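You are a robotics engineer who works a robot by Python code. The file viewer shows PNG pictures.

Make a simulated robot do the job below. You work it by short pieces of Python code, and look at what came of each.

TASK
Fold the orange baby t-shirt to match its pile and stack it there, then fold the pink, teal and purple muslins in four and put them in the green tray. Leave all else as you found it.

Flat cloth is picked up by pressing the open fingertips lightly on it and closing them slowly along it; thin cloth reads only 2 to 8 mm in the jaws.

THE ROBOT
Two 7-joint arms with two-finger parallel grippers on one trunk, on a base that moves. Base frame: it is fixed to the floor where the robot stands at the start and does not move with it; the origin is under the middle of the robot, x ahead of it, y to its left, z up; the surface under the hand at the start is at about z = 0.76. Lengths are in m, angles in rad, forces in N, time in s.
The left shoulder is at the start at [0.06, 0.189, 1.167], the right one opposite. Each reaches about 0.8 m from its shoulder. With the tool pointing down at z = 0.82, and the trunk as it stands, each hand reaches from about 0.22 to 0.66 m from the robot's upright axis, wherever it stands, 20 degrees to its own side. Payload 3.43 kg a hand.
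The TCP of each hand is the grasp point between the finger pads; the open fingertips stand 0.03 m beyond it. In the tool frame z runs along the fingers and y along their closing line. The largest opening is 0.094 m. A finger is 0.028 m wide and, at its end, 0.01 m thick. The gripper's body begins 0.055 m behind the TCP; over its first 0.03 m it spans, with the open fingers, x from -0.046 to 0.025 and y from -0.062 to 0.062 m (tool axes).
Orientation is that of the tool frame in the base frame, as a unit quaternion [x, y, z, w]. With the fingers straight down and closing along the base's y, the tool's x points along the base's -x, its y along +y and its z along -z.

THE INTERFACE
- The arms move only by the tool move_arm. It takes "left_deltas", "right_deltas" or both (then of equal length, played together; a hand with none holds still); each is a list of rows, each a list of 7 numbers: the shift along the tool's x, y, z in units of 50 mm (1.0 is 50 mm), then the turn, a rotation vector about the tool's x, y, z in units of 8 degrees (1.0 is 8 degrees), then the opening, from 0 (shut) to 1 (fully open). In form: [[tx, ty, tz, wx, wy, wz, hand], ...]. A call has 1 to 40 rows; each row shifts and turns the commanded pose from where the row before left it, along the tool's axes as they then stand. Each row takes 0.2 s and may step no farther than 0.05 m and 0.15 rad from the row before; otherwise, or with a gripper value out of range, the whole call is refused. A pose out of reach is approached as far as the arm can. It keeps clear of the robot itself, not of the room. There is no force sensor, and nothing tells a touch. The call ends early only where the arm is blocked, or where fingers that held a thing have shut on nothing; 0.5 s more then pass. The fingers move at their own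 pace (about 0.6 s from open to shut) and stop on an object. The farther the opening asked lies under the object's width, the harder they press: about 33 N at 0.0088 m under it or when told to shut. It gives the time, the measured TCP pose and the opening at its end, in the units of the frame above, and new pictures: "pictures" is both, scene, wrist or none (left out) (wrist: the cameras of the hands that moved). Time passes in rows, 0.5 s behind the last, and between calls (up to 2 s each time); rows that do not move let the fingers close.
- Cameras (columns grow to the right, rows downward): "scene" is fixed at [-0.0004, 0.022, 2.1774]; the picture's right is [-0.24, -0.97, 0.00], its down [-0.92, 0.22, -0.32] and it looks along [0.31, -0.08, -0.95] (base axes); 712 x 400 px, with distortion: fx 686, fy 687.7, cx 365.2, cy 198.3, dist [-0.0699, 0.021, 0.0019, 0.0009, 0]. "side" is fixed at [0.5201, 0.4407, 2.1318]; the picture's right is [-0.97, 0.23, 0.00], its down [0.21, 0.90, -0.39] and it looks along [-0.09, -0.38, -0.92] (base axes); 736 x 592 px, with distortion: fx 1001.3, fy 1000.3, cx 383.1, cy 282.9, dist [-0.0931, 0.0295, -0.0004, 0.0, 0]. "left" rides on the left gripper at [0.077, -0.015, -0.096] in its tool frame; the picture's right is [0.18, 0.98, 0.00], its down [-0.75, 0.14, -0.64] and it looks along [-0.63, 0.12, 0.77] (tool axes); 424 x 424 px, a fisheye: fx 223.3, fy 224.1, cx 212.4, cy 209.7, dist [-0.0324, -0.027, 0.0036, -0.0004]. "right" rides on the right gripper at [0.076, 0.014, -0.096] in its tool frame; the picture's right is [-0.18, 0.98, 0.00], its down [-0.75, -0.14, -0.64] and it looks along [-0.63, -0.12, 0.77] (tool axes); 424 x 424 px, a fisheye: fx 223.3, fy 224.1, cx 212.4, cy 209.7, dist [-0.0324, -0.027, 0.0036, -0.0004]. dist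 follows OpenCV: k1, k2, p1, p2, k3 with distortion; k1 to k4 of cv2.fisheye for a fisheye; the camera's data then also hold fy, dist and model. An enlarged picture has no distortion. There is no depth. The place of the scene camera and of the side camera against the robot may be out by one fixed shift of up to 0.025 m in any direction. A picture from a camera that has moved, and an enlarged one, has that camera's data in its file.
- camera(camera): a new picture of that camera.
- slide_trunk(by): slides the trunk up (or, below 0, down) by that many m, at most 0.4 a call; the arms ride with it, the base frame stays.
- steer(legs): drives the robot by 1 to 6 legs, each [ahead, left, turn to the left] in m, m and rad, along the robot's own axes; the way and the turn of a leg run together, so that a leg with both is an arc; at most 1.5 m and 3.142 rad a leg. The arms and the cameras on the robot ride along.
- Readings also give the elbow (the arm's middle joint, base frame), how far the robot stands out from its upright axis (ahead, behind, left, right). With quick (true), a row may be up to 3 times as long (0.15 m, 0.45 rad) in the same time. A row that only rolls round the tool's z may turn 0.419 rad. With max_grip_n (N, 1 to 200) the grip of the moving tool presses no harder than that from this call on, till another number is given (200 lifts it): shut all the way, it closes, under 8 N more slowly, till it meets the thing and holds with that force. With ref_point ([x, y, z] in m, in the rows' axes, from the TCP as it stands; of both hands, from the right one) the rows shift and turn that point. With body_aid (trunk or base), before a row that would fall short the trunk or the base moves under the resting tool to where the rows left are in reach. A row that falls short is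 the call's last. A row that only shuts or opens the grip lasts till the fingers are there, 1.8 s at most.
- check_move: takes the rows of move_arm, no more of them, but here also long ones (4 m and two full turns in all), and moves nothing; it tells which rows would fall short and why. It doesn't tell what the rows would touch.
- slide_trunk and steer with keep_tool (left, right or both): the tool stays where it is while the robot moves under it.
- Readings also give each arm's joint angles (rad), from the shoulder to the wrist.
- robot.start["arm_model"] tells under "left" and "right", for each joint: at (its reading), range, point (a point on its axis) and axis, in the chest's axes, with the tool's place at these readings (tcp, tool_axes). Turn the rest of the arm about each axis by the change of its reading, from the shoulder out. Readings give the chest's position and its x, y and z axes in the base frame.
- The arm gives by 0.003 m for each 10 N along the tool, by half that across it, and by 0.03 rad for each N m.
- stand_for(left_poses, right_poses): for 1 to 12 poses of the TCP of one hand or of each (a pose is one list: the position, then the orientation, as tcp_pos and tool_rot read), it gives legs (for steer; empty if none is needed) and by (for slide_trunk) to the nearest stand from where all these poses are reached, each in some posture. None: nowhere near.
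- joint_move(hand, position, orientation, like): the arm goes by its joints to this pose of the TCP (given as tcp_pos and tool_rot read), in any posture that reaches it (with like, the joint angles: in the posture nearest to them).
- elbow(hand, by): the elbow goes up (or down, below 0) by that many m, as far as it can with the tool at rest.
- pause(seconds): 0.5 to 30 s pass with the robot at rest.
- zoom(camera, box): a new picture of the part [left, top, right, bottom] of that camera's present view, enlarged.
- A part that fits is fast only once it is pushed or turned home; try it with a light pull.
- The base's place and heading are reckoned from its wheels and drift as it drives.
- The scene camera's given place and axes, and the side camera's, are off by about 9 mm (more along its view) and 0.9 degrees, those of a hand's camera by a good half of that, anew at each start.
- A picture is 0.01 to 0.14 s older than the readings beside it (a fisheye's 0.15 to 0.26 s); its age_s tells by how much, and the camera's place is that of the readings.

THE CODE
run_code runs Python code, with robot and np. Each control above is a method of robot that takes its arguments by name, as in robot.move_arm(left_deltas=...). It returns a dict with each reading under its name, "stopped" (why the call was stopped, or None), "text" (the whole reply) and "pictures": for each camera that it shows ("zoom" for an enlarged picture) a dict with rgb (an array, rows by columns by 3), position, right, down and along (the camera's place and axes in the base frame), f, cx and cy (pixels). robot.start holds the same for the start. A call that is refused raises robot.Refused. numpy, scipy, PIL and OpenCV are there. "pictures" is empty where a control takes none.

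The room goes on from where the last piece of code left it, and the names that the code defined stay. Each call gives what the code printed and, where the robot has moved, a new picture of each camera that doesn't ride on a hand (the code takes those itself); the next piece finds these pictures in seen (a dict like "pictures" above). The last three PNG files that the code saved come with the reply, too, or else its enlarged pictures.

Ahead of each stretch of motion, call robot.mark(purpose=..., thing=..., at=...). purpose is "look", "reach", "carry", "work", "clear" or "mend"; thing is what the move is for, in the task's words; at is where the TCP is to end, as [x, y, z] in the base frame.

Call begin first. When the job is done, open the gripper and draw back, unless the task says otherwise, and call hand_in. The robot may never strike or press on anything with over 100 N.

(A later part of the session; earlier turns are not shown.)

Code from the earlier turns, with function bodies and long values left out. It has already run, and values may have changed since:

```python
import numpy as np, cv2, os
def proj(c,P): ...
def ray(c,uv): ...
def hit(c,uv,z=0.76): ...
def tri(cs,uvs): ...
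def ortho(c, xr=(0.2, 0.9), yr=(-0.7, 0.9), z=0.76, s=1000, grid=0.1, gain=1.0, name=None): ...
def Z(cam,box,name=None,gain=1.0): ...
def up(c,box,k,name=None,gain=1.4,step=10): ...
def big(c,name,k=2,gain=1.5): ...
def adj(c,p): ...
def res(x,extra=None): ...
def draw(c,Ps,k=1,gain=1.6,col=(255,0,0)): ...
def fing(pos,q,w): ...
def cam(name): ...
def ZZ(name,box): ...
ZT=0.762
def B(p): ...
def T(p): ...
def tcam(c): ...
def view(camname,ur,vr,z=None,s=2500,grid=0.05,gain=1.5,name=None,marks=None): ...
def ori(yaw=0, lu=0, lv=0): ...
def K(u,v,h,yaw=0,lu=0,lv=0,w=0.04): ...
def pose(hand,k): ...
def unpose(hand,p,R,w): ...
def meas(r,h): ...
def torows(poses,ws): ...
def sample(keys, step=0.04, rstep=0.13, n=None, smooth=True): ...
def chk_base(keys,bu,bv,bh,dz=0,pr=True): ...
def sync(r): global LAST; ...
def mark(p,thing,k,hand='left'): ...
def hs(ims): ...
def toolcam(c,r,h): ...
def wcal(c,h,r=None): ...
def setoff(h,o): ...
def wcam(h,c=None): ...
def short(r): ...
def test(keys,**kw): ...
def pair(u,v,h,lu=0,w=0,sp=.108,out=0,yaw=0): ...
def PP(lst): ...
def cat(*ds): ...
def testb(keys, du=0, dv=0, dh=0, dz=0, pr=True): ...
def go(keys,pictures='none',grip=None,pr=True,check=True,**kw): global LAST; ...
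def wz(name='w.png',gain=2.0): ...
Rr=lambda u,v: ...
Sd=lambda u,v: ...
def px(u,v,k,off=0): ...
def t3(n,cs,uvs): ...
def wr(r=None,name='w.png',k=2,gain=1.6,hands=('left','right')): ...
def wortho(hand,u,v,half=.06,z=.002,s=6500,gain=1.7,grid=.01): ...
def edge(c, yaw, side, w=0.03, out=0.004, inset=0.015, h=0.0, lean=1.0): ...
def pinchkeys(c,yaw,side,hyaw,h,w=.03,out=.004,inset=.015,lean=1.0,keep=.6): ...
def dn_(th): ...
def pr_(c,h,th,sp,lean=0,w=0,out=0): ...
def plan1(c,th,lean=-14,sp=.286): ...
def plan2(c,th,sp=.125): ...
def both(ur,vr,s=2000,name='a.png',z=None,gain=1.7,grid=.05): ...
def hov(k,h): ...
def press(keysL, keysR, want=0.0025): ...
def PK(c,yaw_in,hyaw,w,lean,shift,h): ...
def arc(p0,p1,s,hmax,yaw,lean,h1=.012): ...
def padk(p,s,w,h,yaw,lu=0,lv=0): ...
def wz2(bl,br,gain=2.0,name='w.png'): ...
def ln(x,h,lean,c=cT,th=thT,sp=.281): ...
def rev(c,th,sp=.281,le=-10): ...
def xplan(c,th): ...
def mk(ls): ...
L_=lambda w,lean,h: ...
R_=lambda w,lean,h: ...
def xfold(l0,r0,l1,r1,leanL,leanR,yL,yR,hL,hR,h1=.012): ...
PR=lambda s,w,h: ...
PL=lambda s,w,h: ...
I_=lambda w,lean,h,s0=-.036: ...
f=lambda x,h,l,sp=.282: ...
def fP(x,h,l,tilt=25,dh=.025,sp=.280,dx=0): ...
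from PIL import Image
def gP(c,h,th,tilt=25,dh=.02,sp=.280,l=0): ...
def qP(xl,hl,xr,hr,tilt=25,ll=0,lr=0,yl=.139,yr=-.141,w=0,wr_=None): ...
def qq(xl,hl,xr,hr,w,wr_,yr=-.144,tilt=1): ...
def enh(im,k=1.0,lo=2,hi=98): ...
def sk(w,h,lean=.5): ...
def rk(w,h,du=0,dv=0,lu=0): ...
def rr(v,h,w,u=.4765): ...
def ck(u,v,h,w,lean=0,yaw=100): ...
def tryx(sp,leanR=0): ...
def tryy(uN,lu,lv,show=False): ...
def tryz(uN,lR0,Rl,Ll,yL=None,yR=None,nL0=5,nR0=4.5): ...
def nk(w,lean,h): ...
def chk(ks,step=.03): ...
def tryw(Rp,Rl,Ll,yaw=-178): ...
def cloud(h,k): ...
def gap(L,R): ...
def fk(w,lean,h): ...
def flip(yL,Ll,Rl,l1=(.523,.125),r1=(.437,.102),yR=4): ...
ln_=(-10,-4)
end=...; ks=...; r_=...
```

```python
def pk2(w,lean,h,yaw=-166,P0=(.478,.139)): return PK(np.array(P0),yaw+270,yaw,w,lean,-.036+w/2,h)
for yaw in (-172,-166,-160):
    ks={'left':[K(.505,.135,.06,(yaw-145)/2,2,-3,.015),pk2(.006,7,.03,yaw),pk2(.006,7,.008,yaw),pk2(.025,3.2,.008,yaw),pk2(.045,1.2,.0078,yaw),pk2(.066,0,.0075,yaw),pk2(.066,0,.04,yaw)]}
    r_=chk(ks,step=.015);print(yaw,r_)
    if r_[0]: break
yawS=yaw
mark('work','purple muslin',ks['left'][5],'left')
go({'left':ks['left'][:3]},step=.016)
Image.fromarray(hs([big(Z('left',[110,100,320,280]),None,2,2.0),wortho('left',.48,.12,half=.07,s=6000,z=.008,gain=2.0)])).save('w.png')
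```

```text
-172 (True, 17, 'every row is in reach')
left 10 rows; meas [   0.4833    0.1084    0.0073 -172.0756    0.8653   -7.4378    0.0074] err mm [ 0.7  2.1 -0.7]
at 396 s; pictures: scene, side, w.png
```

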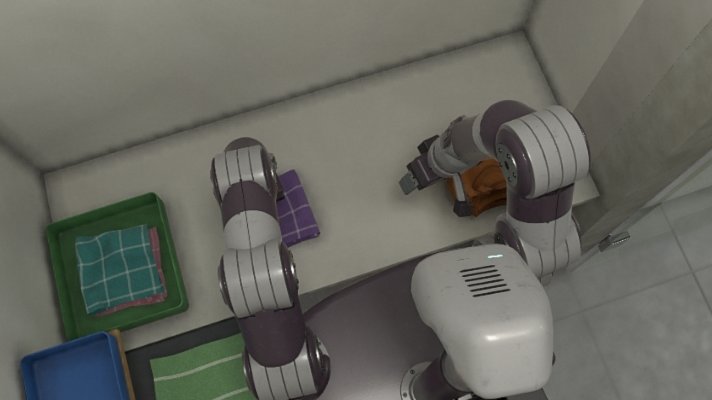

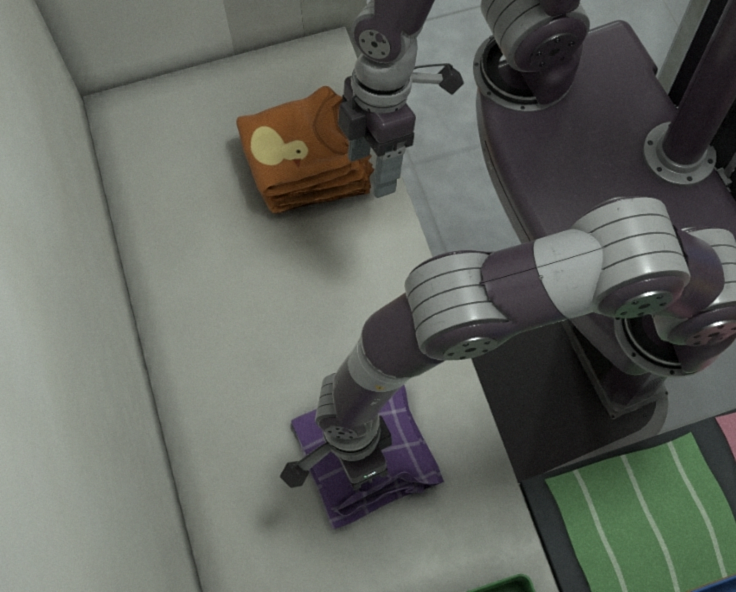

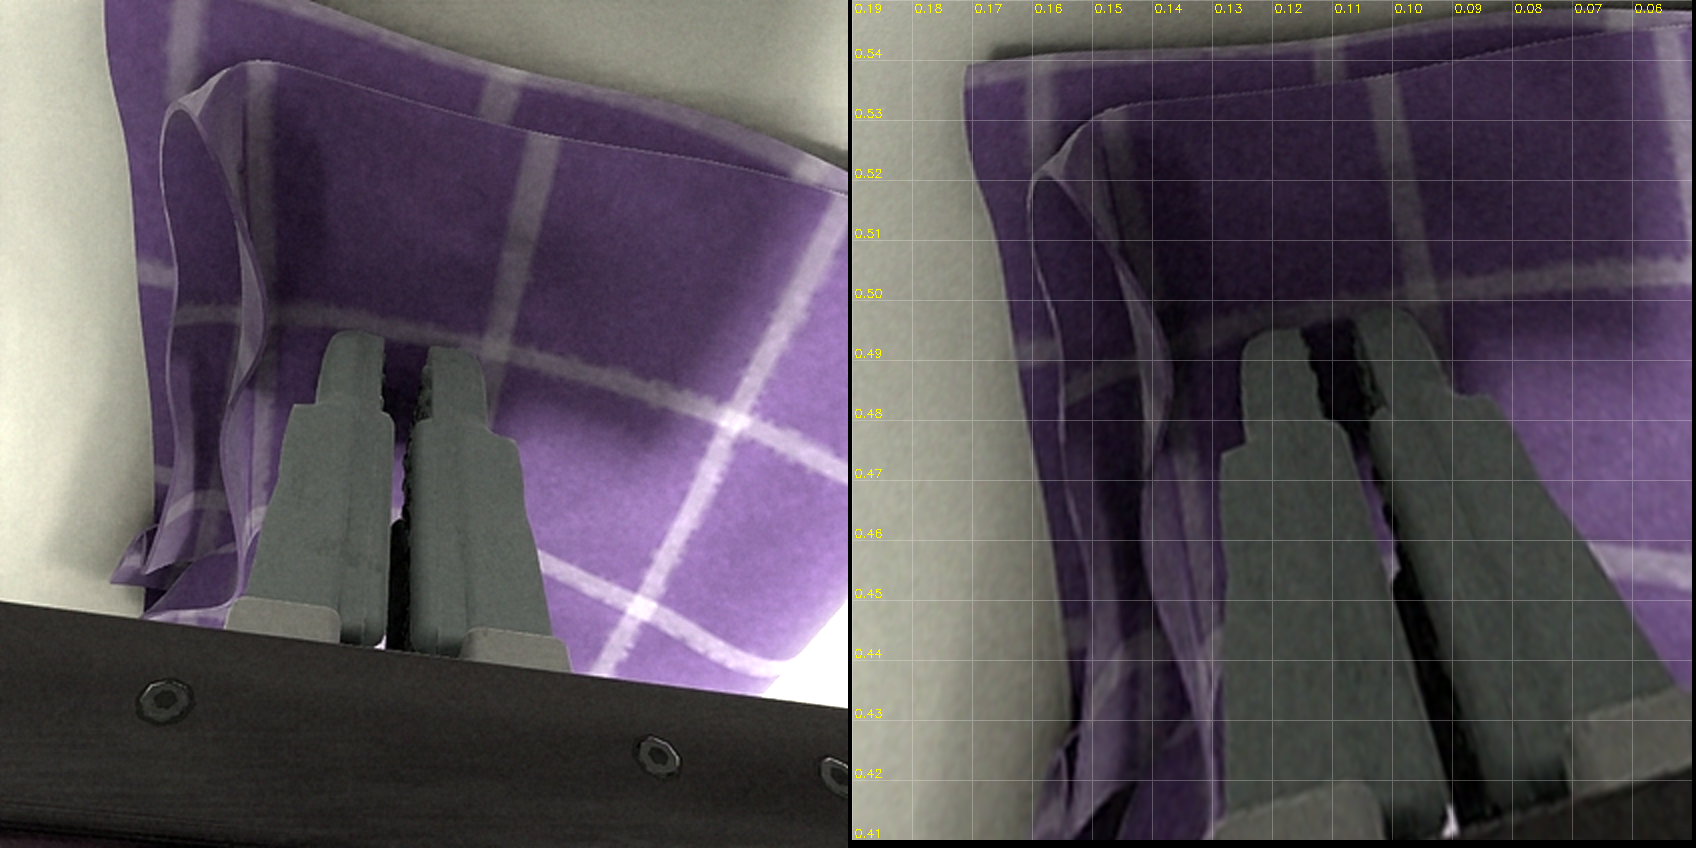

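```python
go({'left':[pk2(.025,3.2,.0072,yawS),pk2(.046,1.2,.0068,yawS)]},n=[3,3])
a=big(Z('left',[100,100,300,270]),None,1.8,2.0)
go({'left':[pk2(.062,.2,.0065,yawS)]},n=[3])
b=big(Z('left',[100,100,300,270]),None,1.8,2.0)
Image.fromarray(hs([a,b])).save('w.png')
```

```text
left 6 rows; meas [   0.4811    0.1289    0.0062 -171.9879   -0.187    -1.7245    0.0456] err mm [ 1.3  2.7 -0.6]
left 3 rows; meas [   0.4796    0.1365    0.006  -171.9879   -0.4387   -0.8134    0.0616] err mm [ 0.9  2.4 -0.5]
at 398 s; pictures: scene, side, w.png
```

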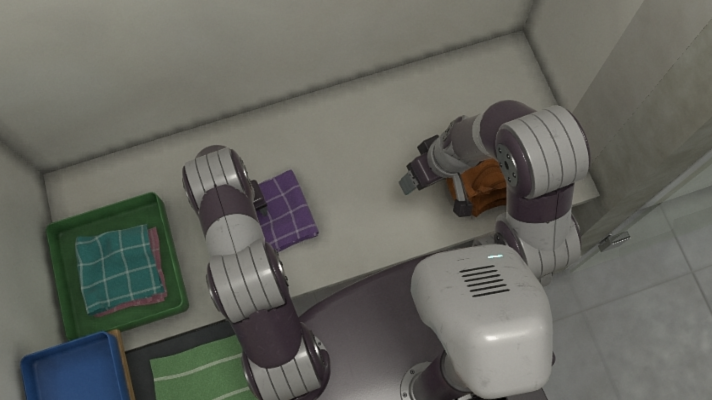

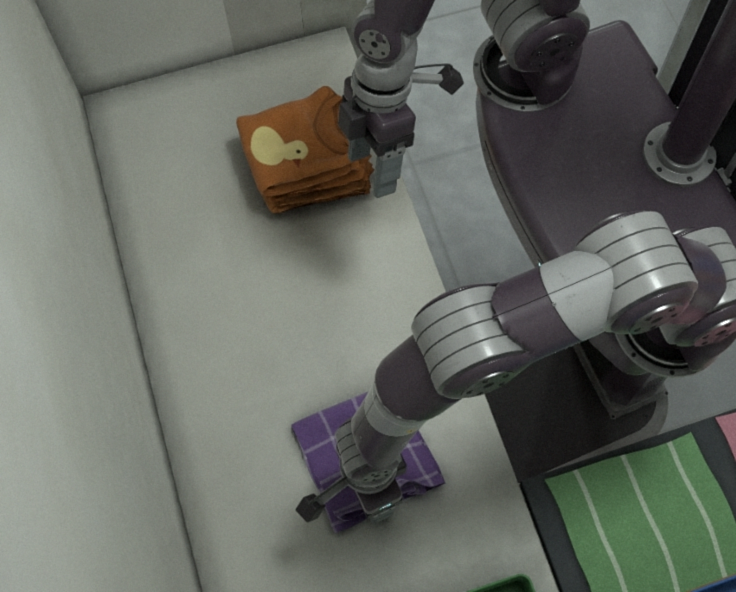

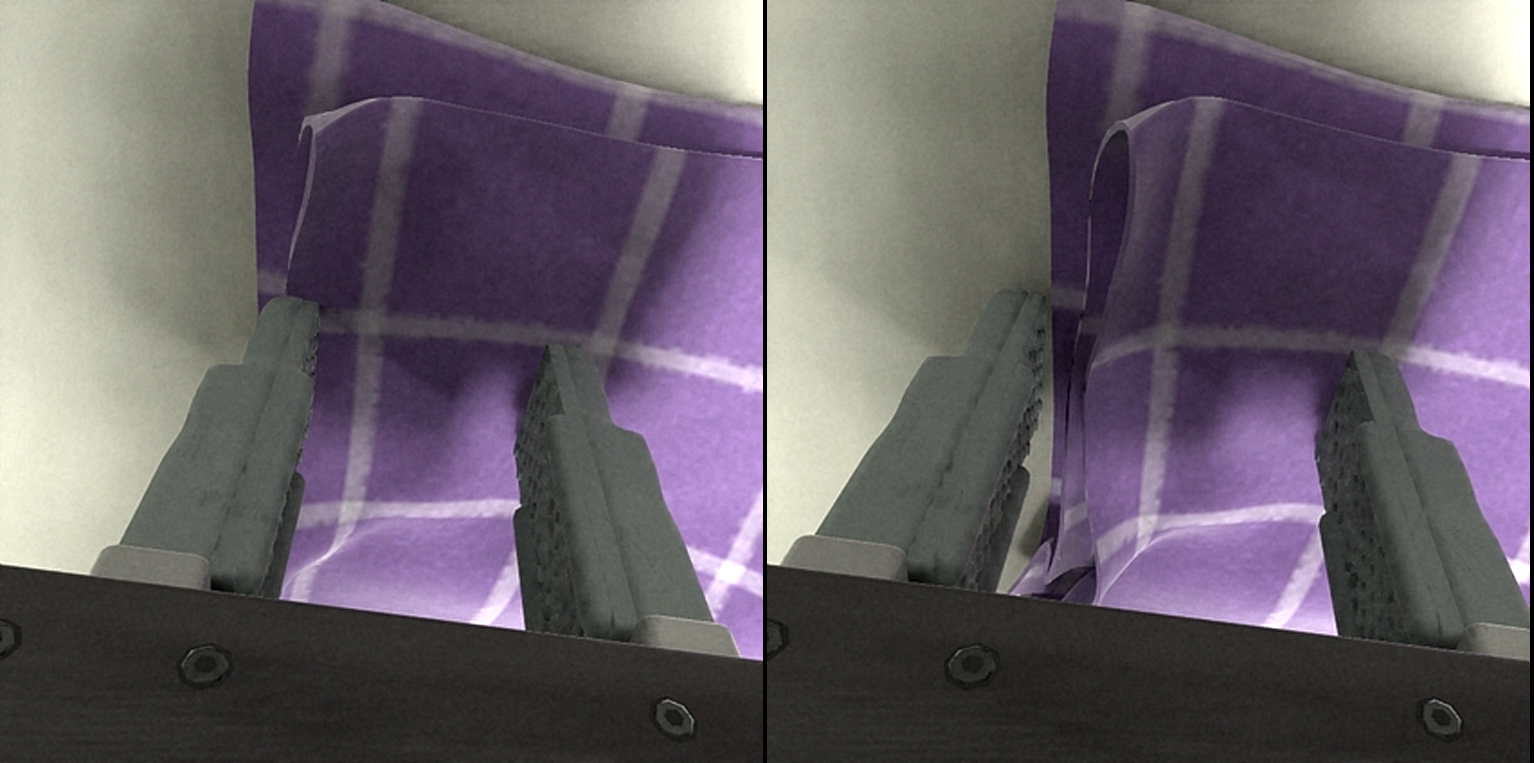

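```python
thB=4.5;cf=np.array([.477,.004])
Lh=PK(cf,thB+90,thB-180,.037,4.8,.0145,.035)
mark('reach','purple muslin',PK(cf,thB+90,thB-180,.037,4.8,.0145,.002),'left')
go({'left':[pk2(.062,.2,.03,yawS),K(.478,.08,.05,-174,0,-3,.045),Lh]},step=.025)
both((.35,.59),(-.04,.22),s=3100,gain=1.8)
Image.fromarray(hs([big(cam('left'),None,2,1.7),wortho('left',.48,.04,half=.09,s=4600,z=.006,gain=2.0)])).save('w.png')
```

```text
left 7 rows; meas [   0.4762    0.0207    0.0332 -175.5488    0.0779   -5.6193    0.0386] err mm [ 0.3  2.2 -1.8]
at 400 s; pictures: scene, side, a.png, w.png
```

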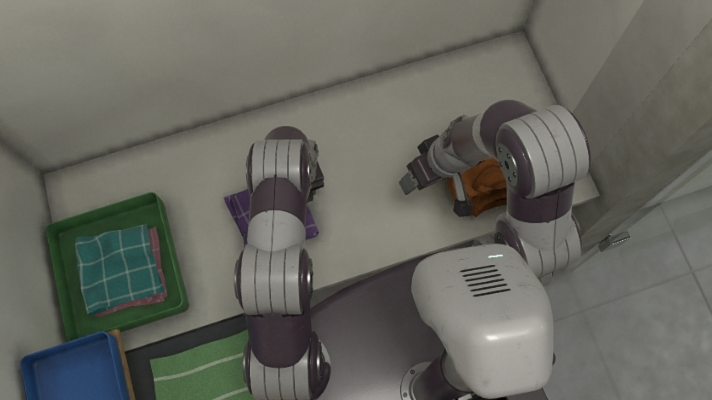

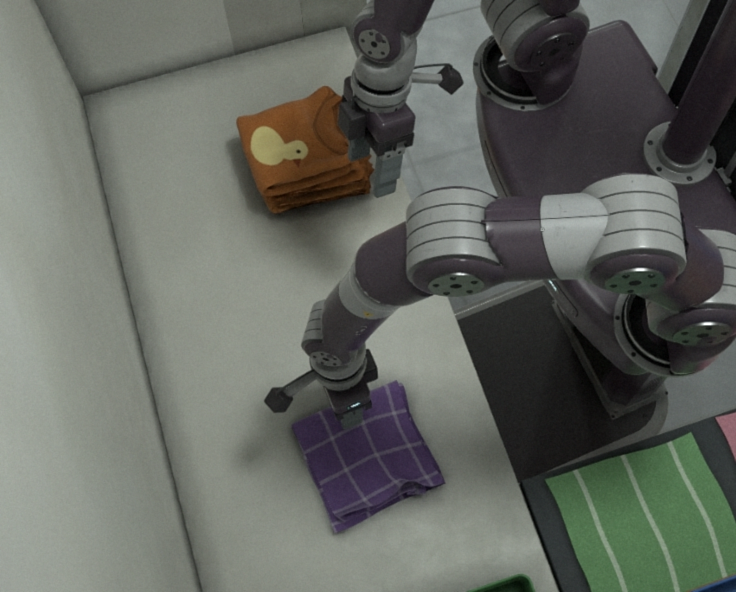

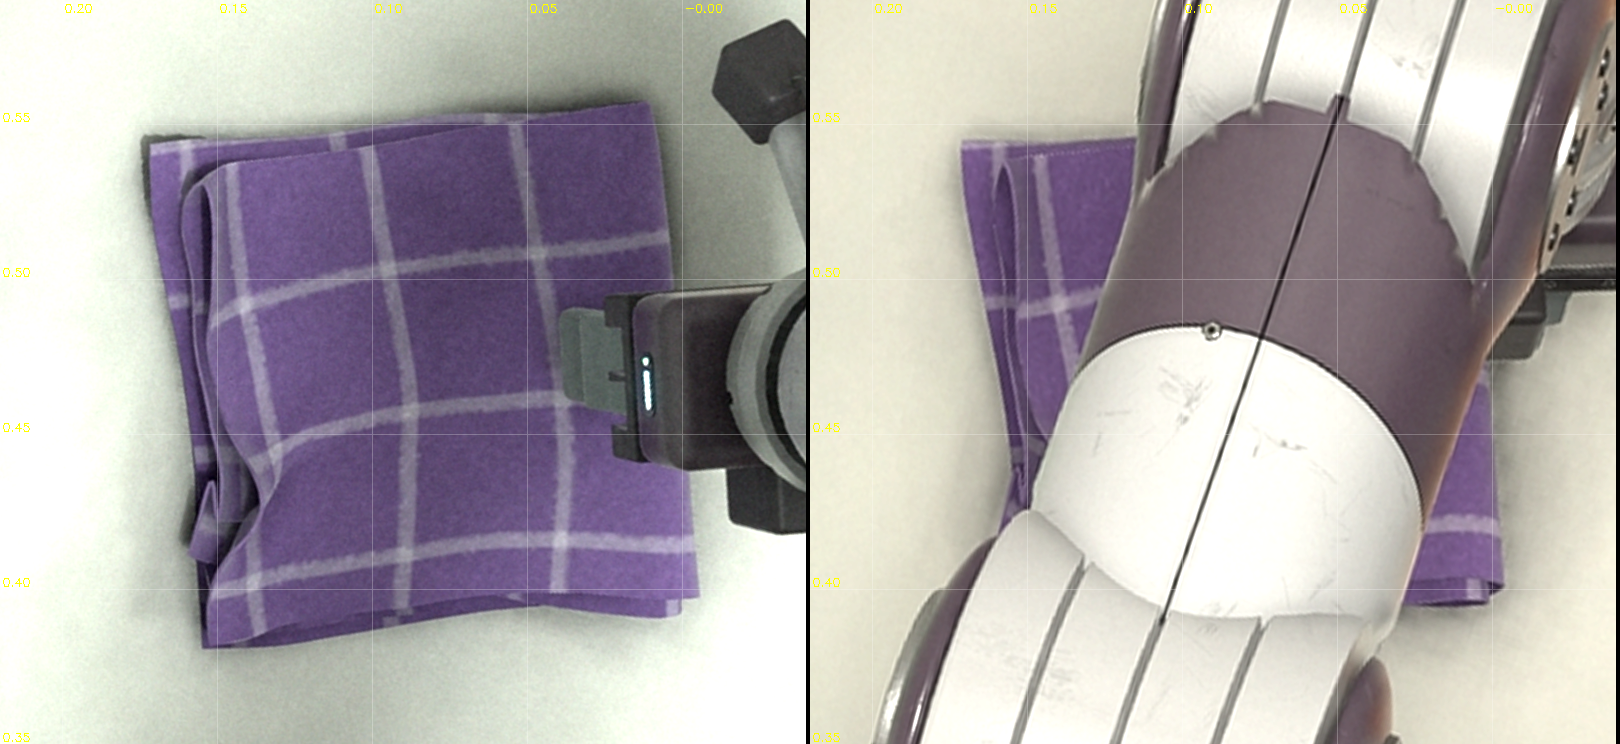

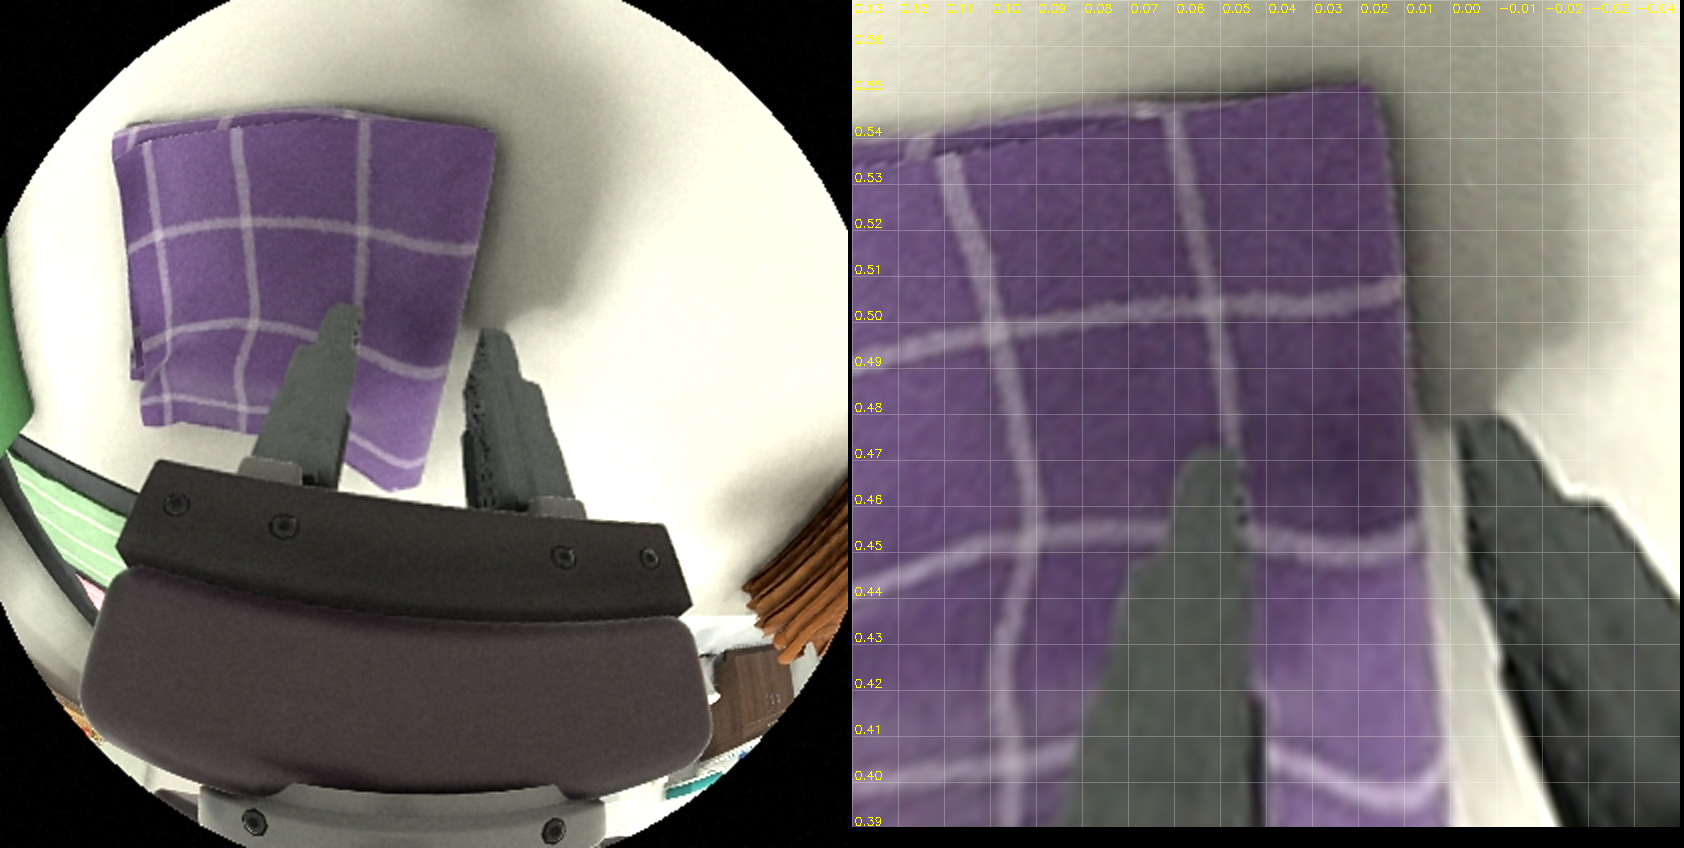

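```python
thB=6;cf=np.array([.4755,.0065])
pk=lambda w,l,s,h:PK(cf,thB+90,thB-180,w,l,s,h)
go({'left':[pk(.037,4.8,.0145,.014),pk(.037,4.8,.0145,.002)]},step=.014,n=[0,2])
a=big(Z('left',[140,110,290,240]),None,1.8,2.0)
go({'left':[pk(.024,6,.021,.002)]},n=[3])
b=big(Z('left',[140,110,290,240]),None,1.8,2.0)
Image.fromarray(hs([a,b])).save('w.png')
```

```text
left 4 rows; meas [   0.4748    0.0231    0.0042 -174.2813    0.3679   -5.2736    0.0382] err mm [0.8 2.2 2.2]
left 3 rows; meas [   0.4743    0.0257    0.0038 -174.3955    0.4789   -5.7321    0.025 ] err mm [ 1.  -1.7  1.8]
at 402 s; pictures: scene, side, w.png
```

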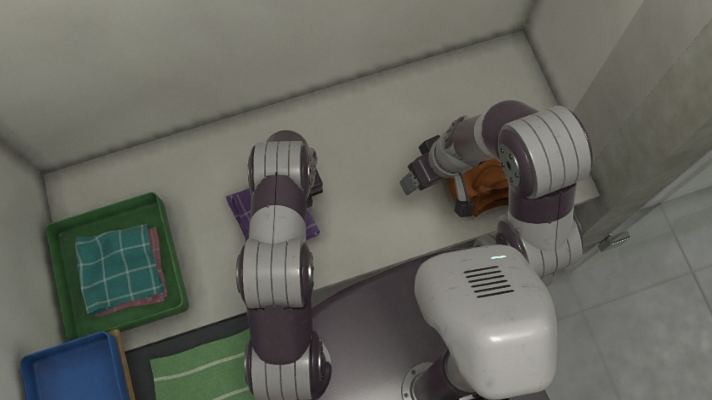

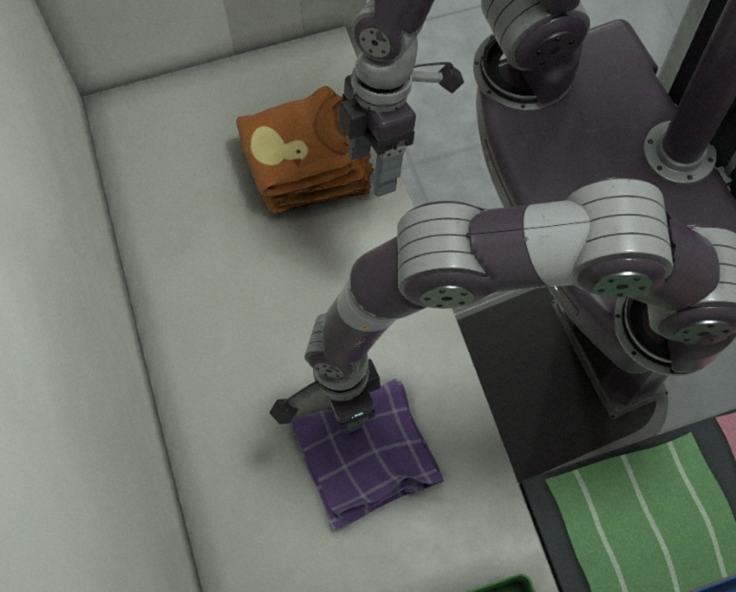

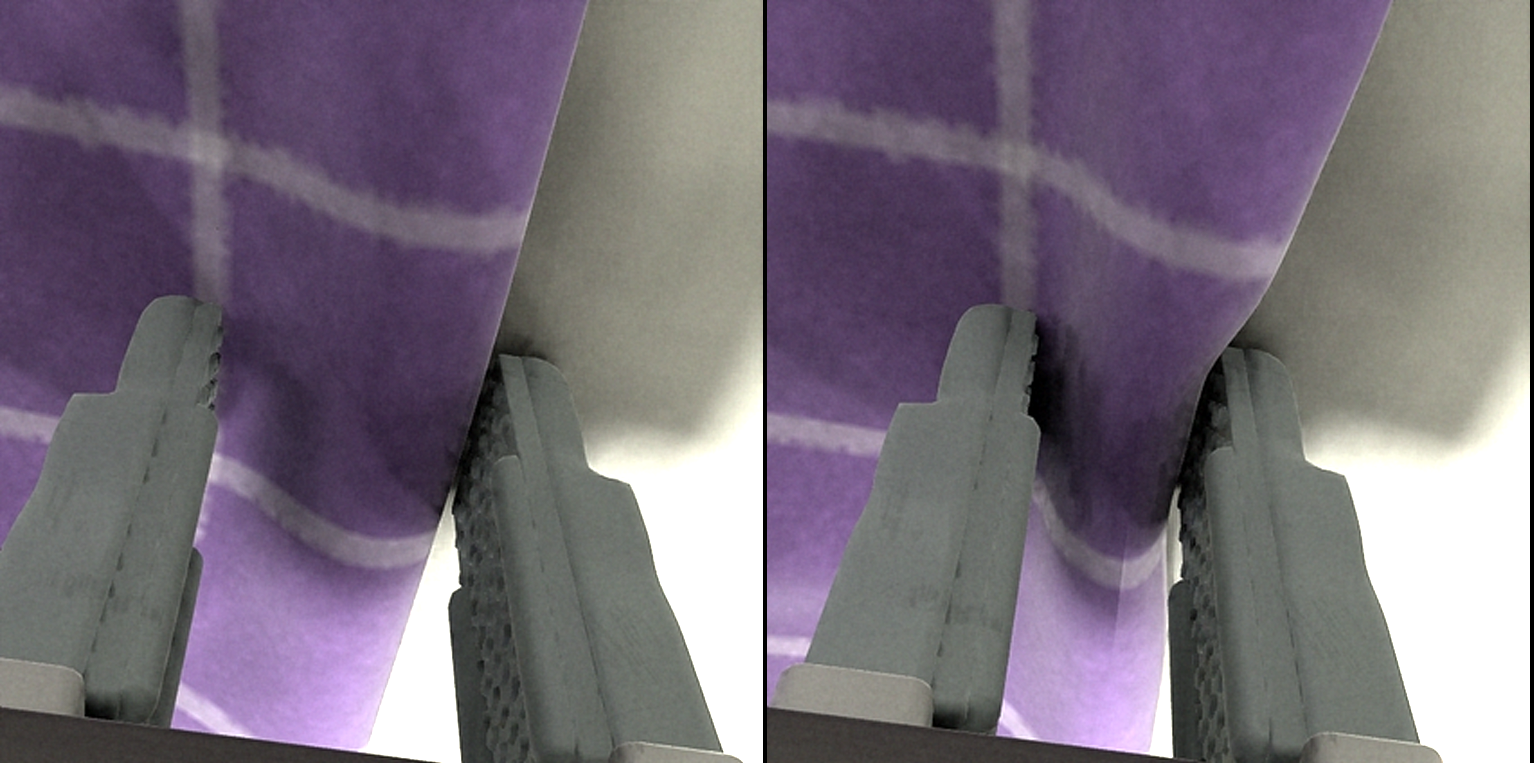

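```python
go({'left':[pk(.013,7.5,.0265,.002),pk(0,8,.030,.002),pk(0,8,.030,.002)]},n=[2,2,1])
a=big(Z('left',[140,110,290,240]),None,1.8,2.0)
mark('carry','purple muslin',K(.453,.476,.04,-10),'left')
go({'left':[K(.472,.044,.025,-174,.5,-6,0),K(.469,.07,.075,-173,0,-2,0)]},step=.018)
b=big(cam('left'),None,1.8,1.7)
Image.fromarray(hs([a,b])).save('w.png')
view('side',(.35,.59),(-.04,.22),s=3100,gain=1.8,name='a.png');
```

```text
left 5 rows; meas [   0.4738    0.0371    0.0041 -174.3847    0.2601   -8.4851    0.0105] err mm [1.5 0.8 2.1]
left 6 rows; meas [   0.4697    0.0717    0.0731 -173.14      0.0365   -2.5215    0.007 ] err mm [ 0.7  1.7 -1.9]
at 405 s; pictures: scene, side, w.png, a.png
```

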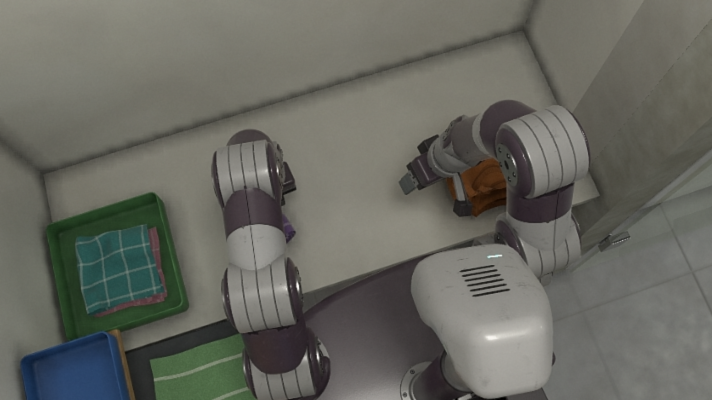

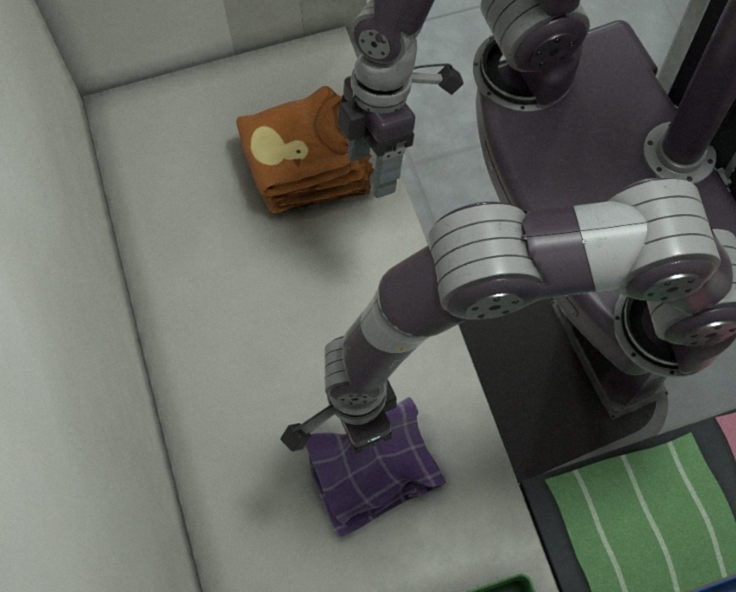

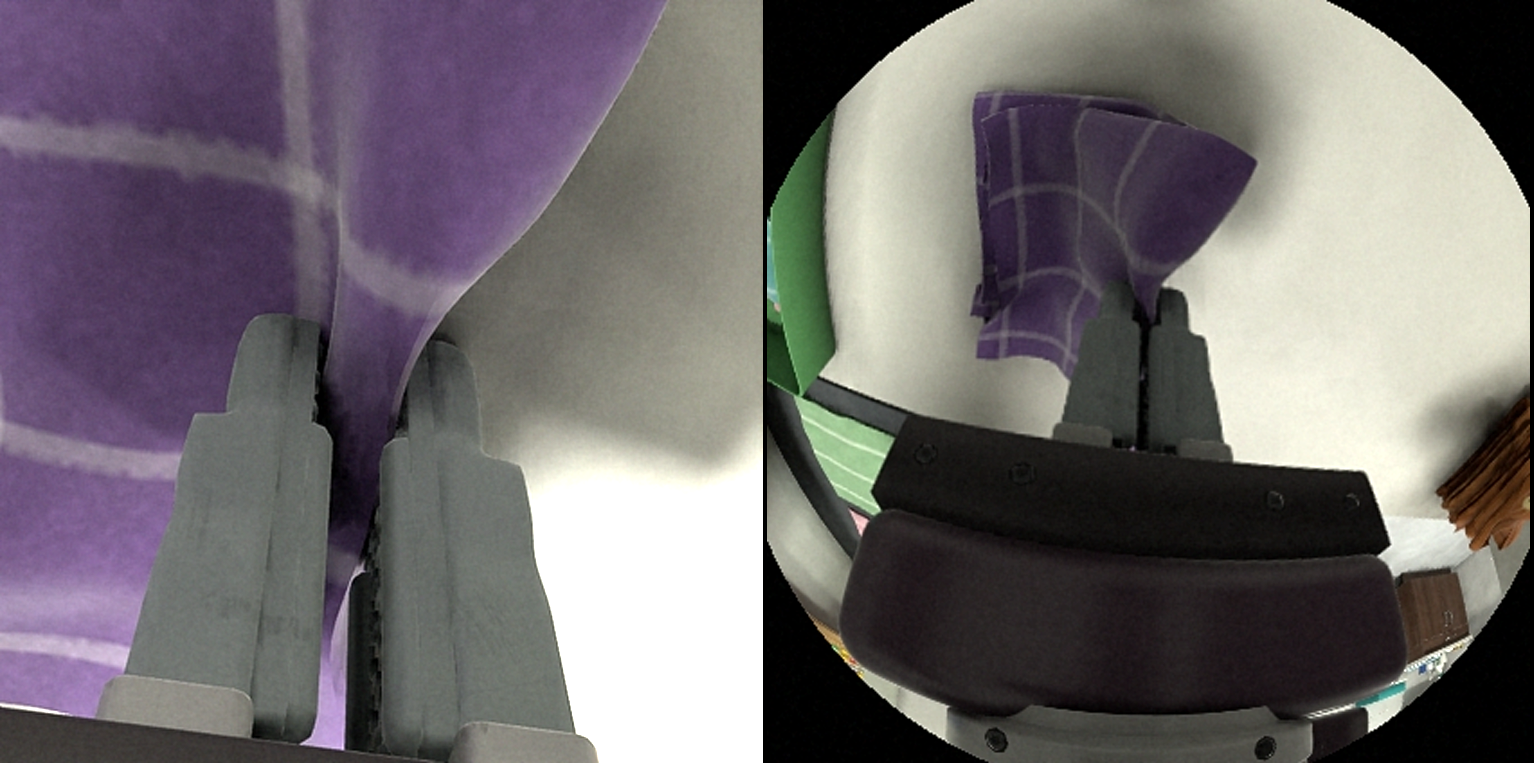

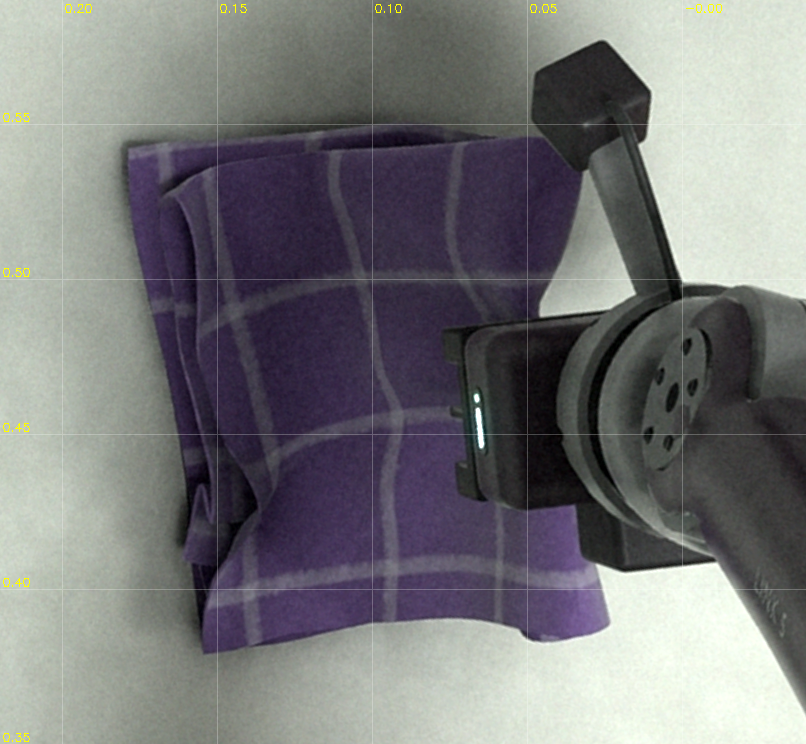

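```python
ks={'left':[K(.466,.105,.13,-170,0,0,0),K(.458,.125,.185,-150,0,0,0),K(.448,.15,.208,-95,0,0,0),K(.442,.175,.212,-40,0,0,0),K(.44,.205,.212,0,0,0,0)]}
print(chk(ks))
go(ks,step=.03)
Image.fromarray(big(cam('left'),None,2,1.7)).save('w.png')
a,c=view('scene',(.30,.62),(.15,.58),s=2400,gain=1.8,z=ZT+.03)
Image.fromarray(a).save('a.png')
```

```text
(True, 28, 'every row is in reach')
left 28 rows; meas [ 0.4408  0.2054  0.2118 -0.1562 -0.0214 -0.4579  0.0035] err mm [ 0.8  0.4 -0.2]
at 413 s; pictures: scene, side, w.png, a.png
```

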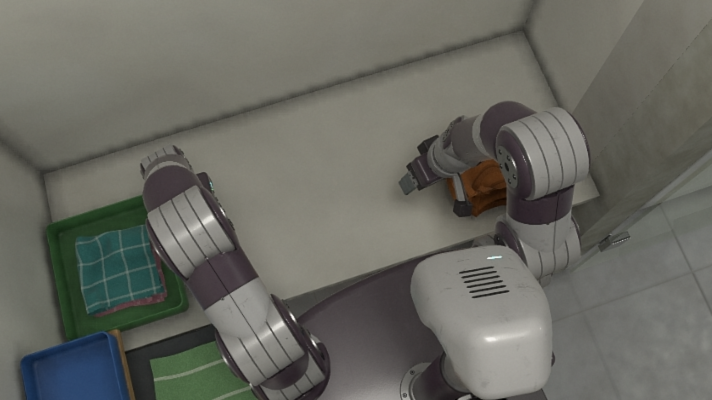

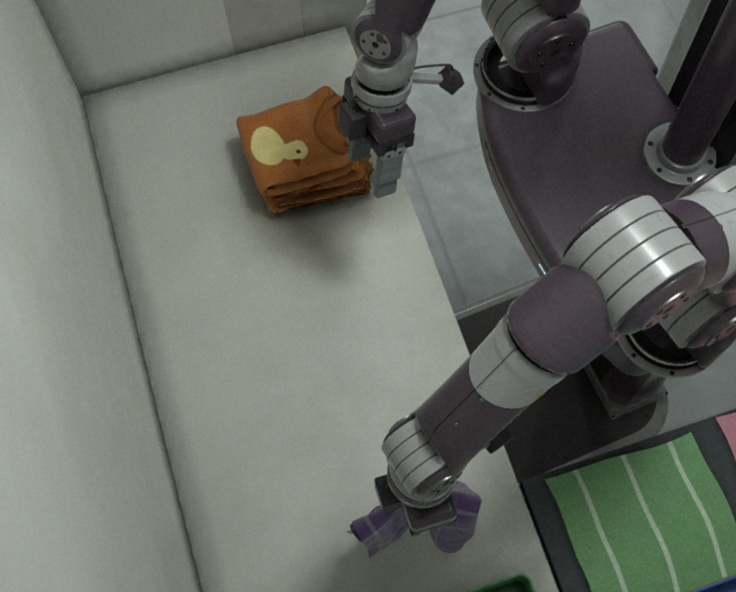

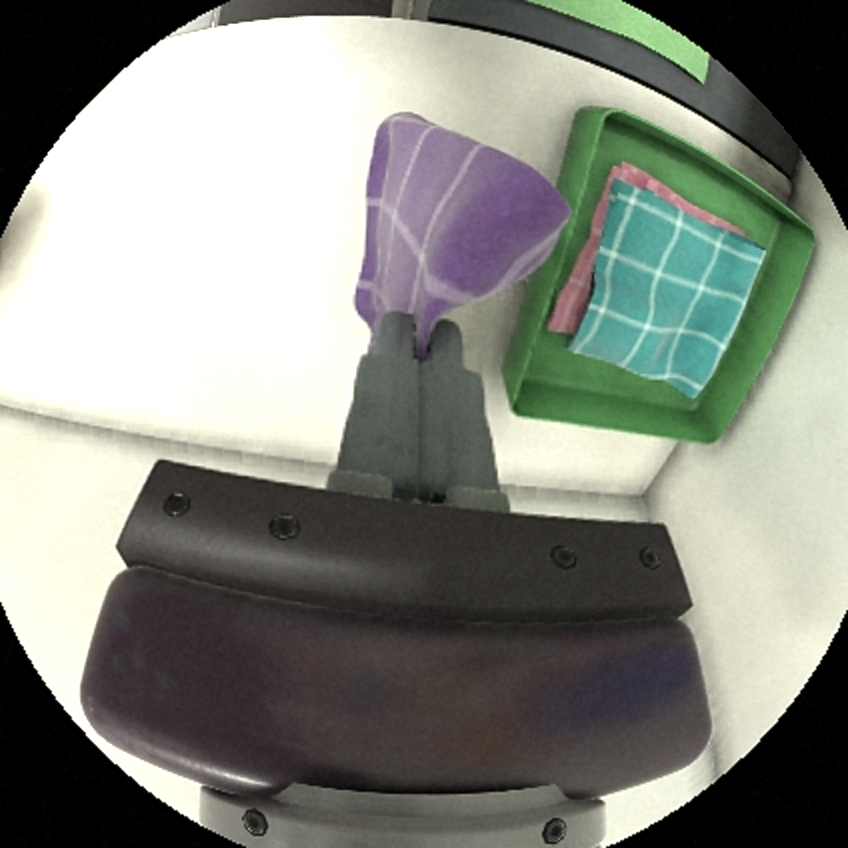

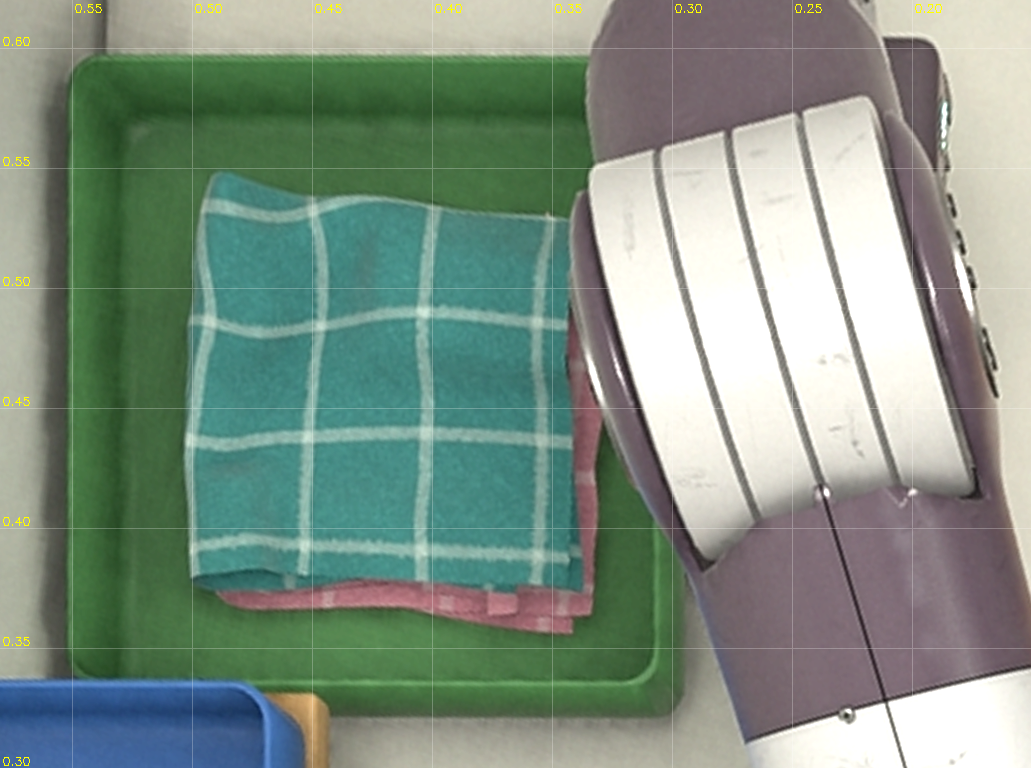

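```python
zs=ZZ('side',[320,460,500,592])
Image.fromarray(enh(zs['rgb'],1.4,1,85)).save('a.png')
Image.fromarray(big(cam('right'),None,2,1.7)).save('w.png')
Image.fromarray(big(Z('left',[160,40,300,190]),None,2,1.7)).save('b.png')
```

```text
at 413 s; pictures: a.png, w.png, b.png
```

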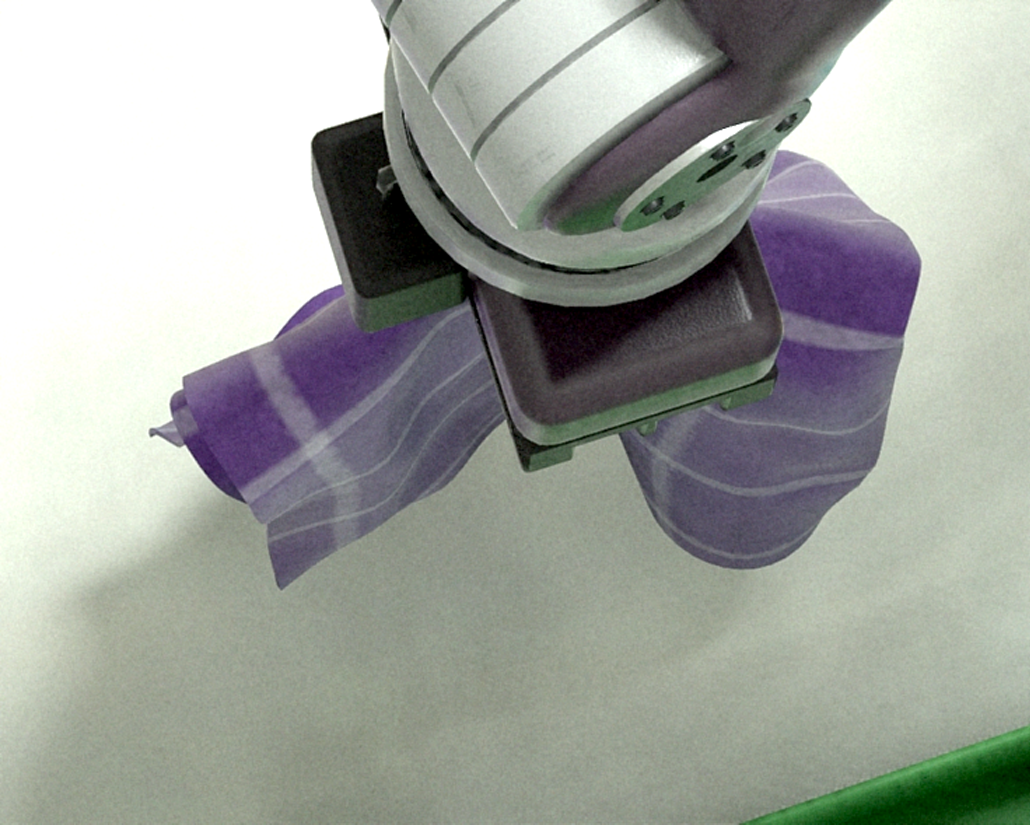

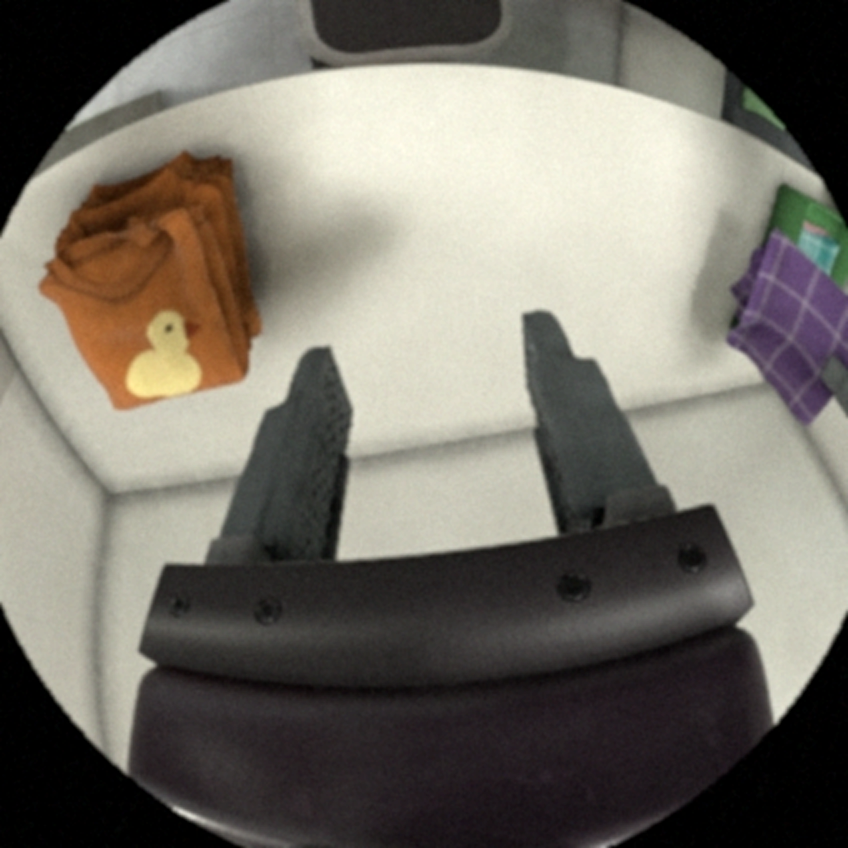

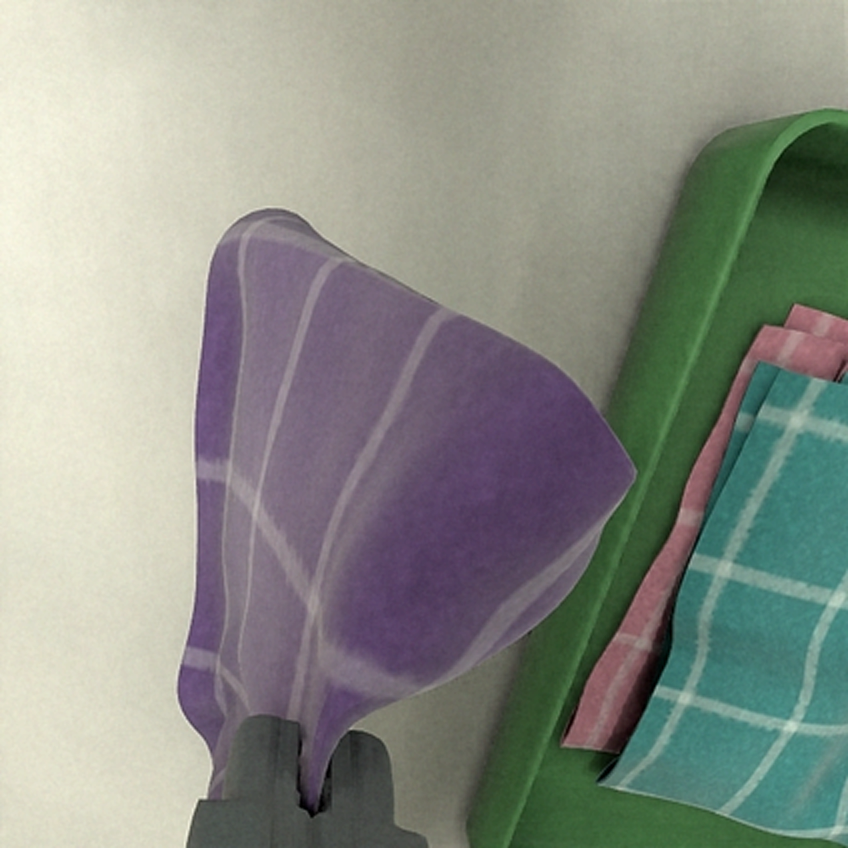

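```python
ks={'left':[K(.453,.25,.198,0,0,0,0),K(.455,.30,.176,0,0,-3,0),K(.455,.352,.162,0,0,-6,0)]}
go(ks,step=.022)
Image.fromarray(hs([big(cam('left'),None,2,1.7),big(Z('left',[120,30,320,230]),None,2,1.7)])).save('w.png')
```

```text
left 9 rows; meas [ 0.456   0.3523  0.1636 -0.2657 -0.306  -6.41    0.0035] err mm [1.  0.3 1.6]
at 416 s; pictures: scene, side, w.png
```

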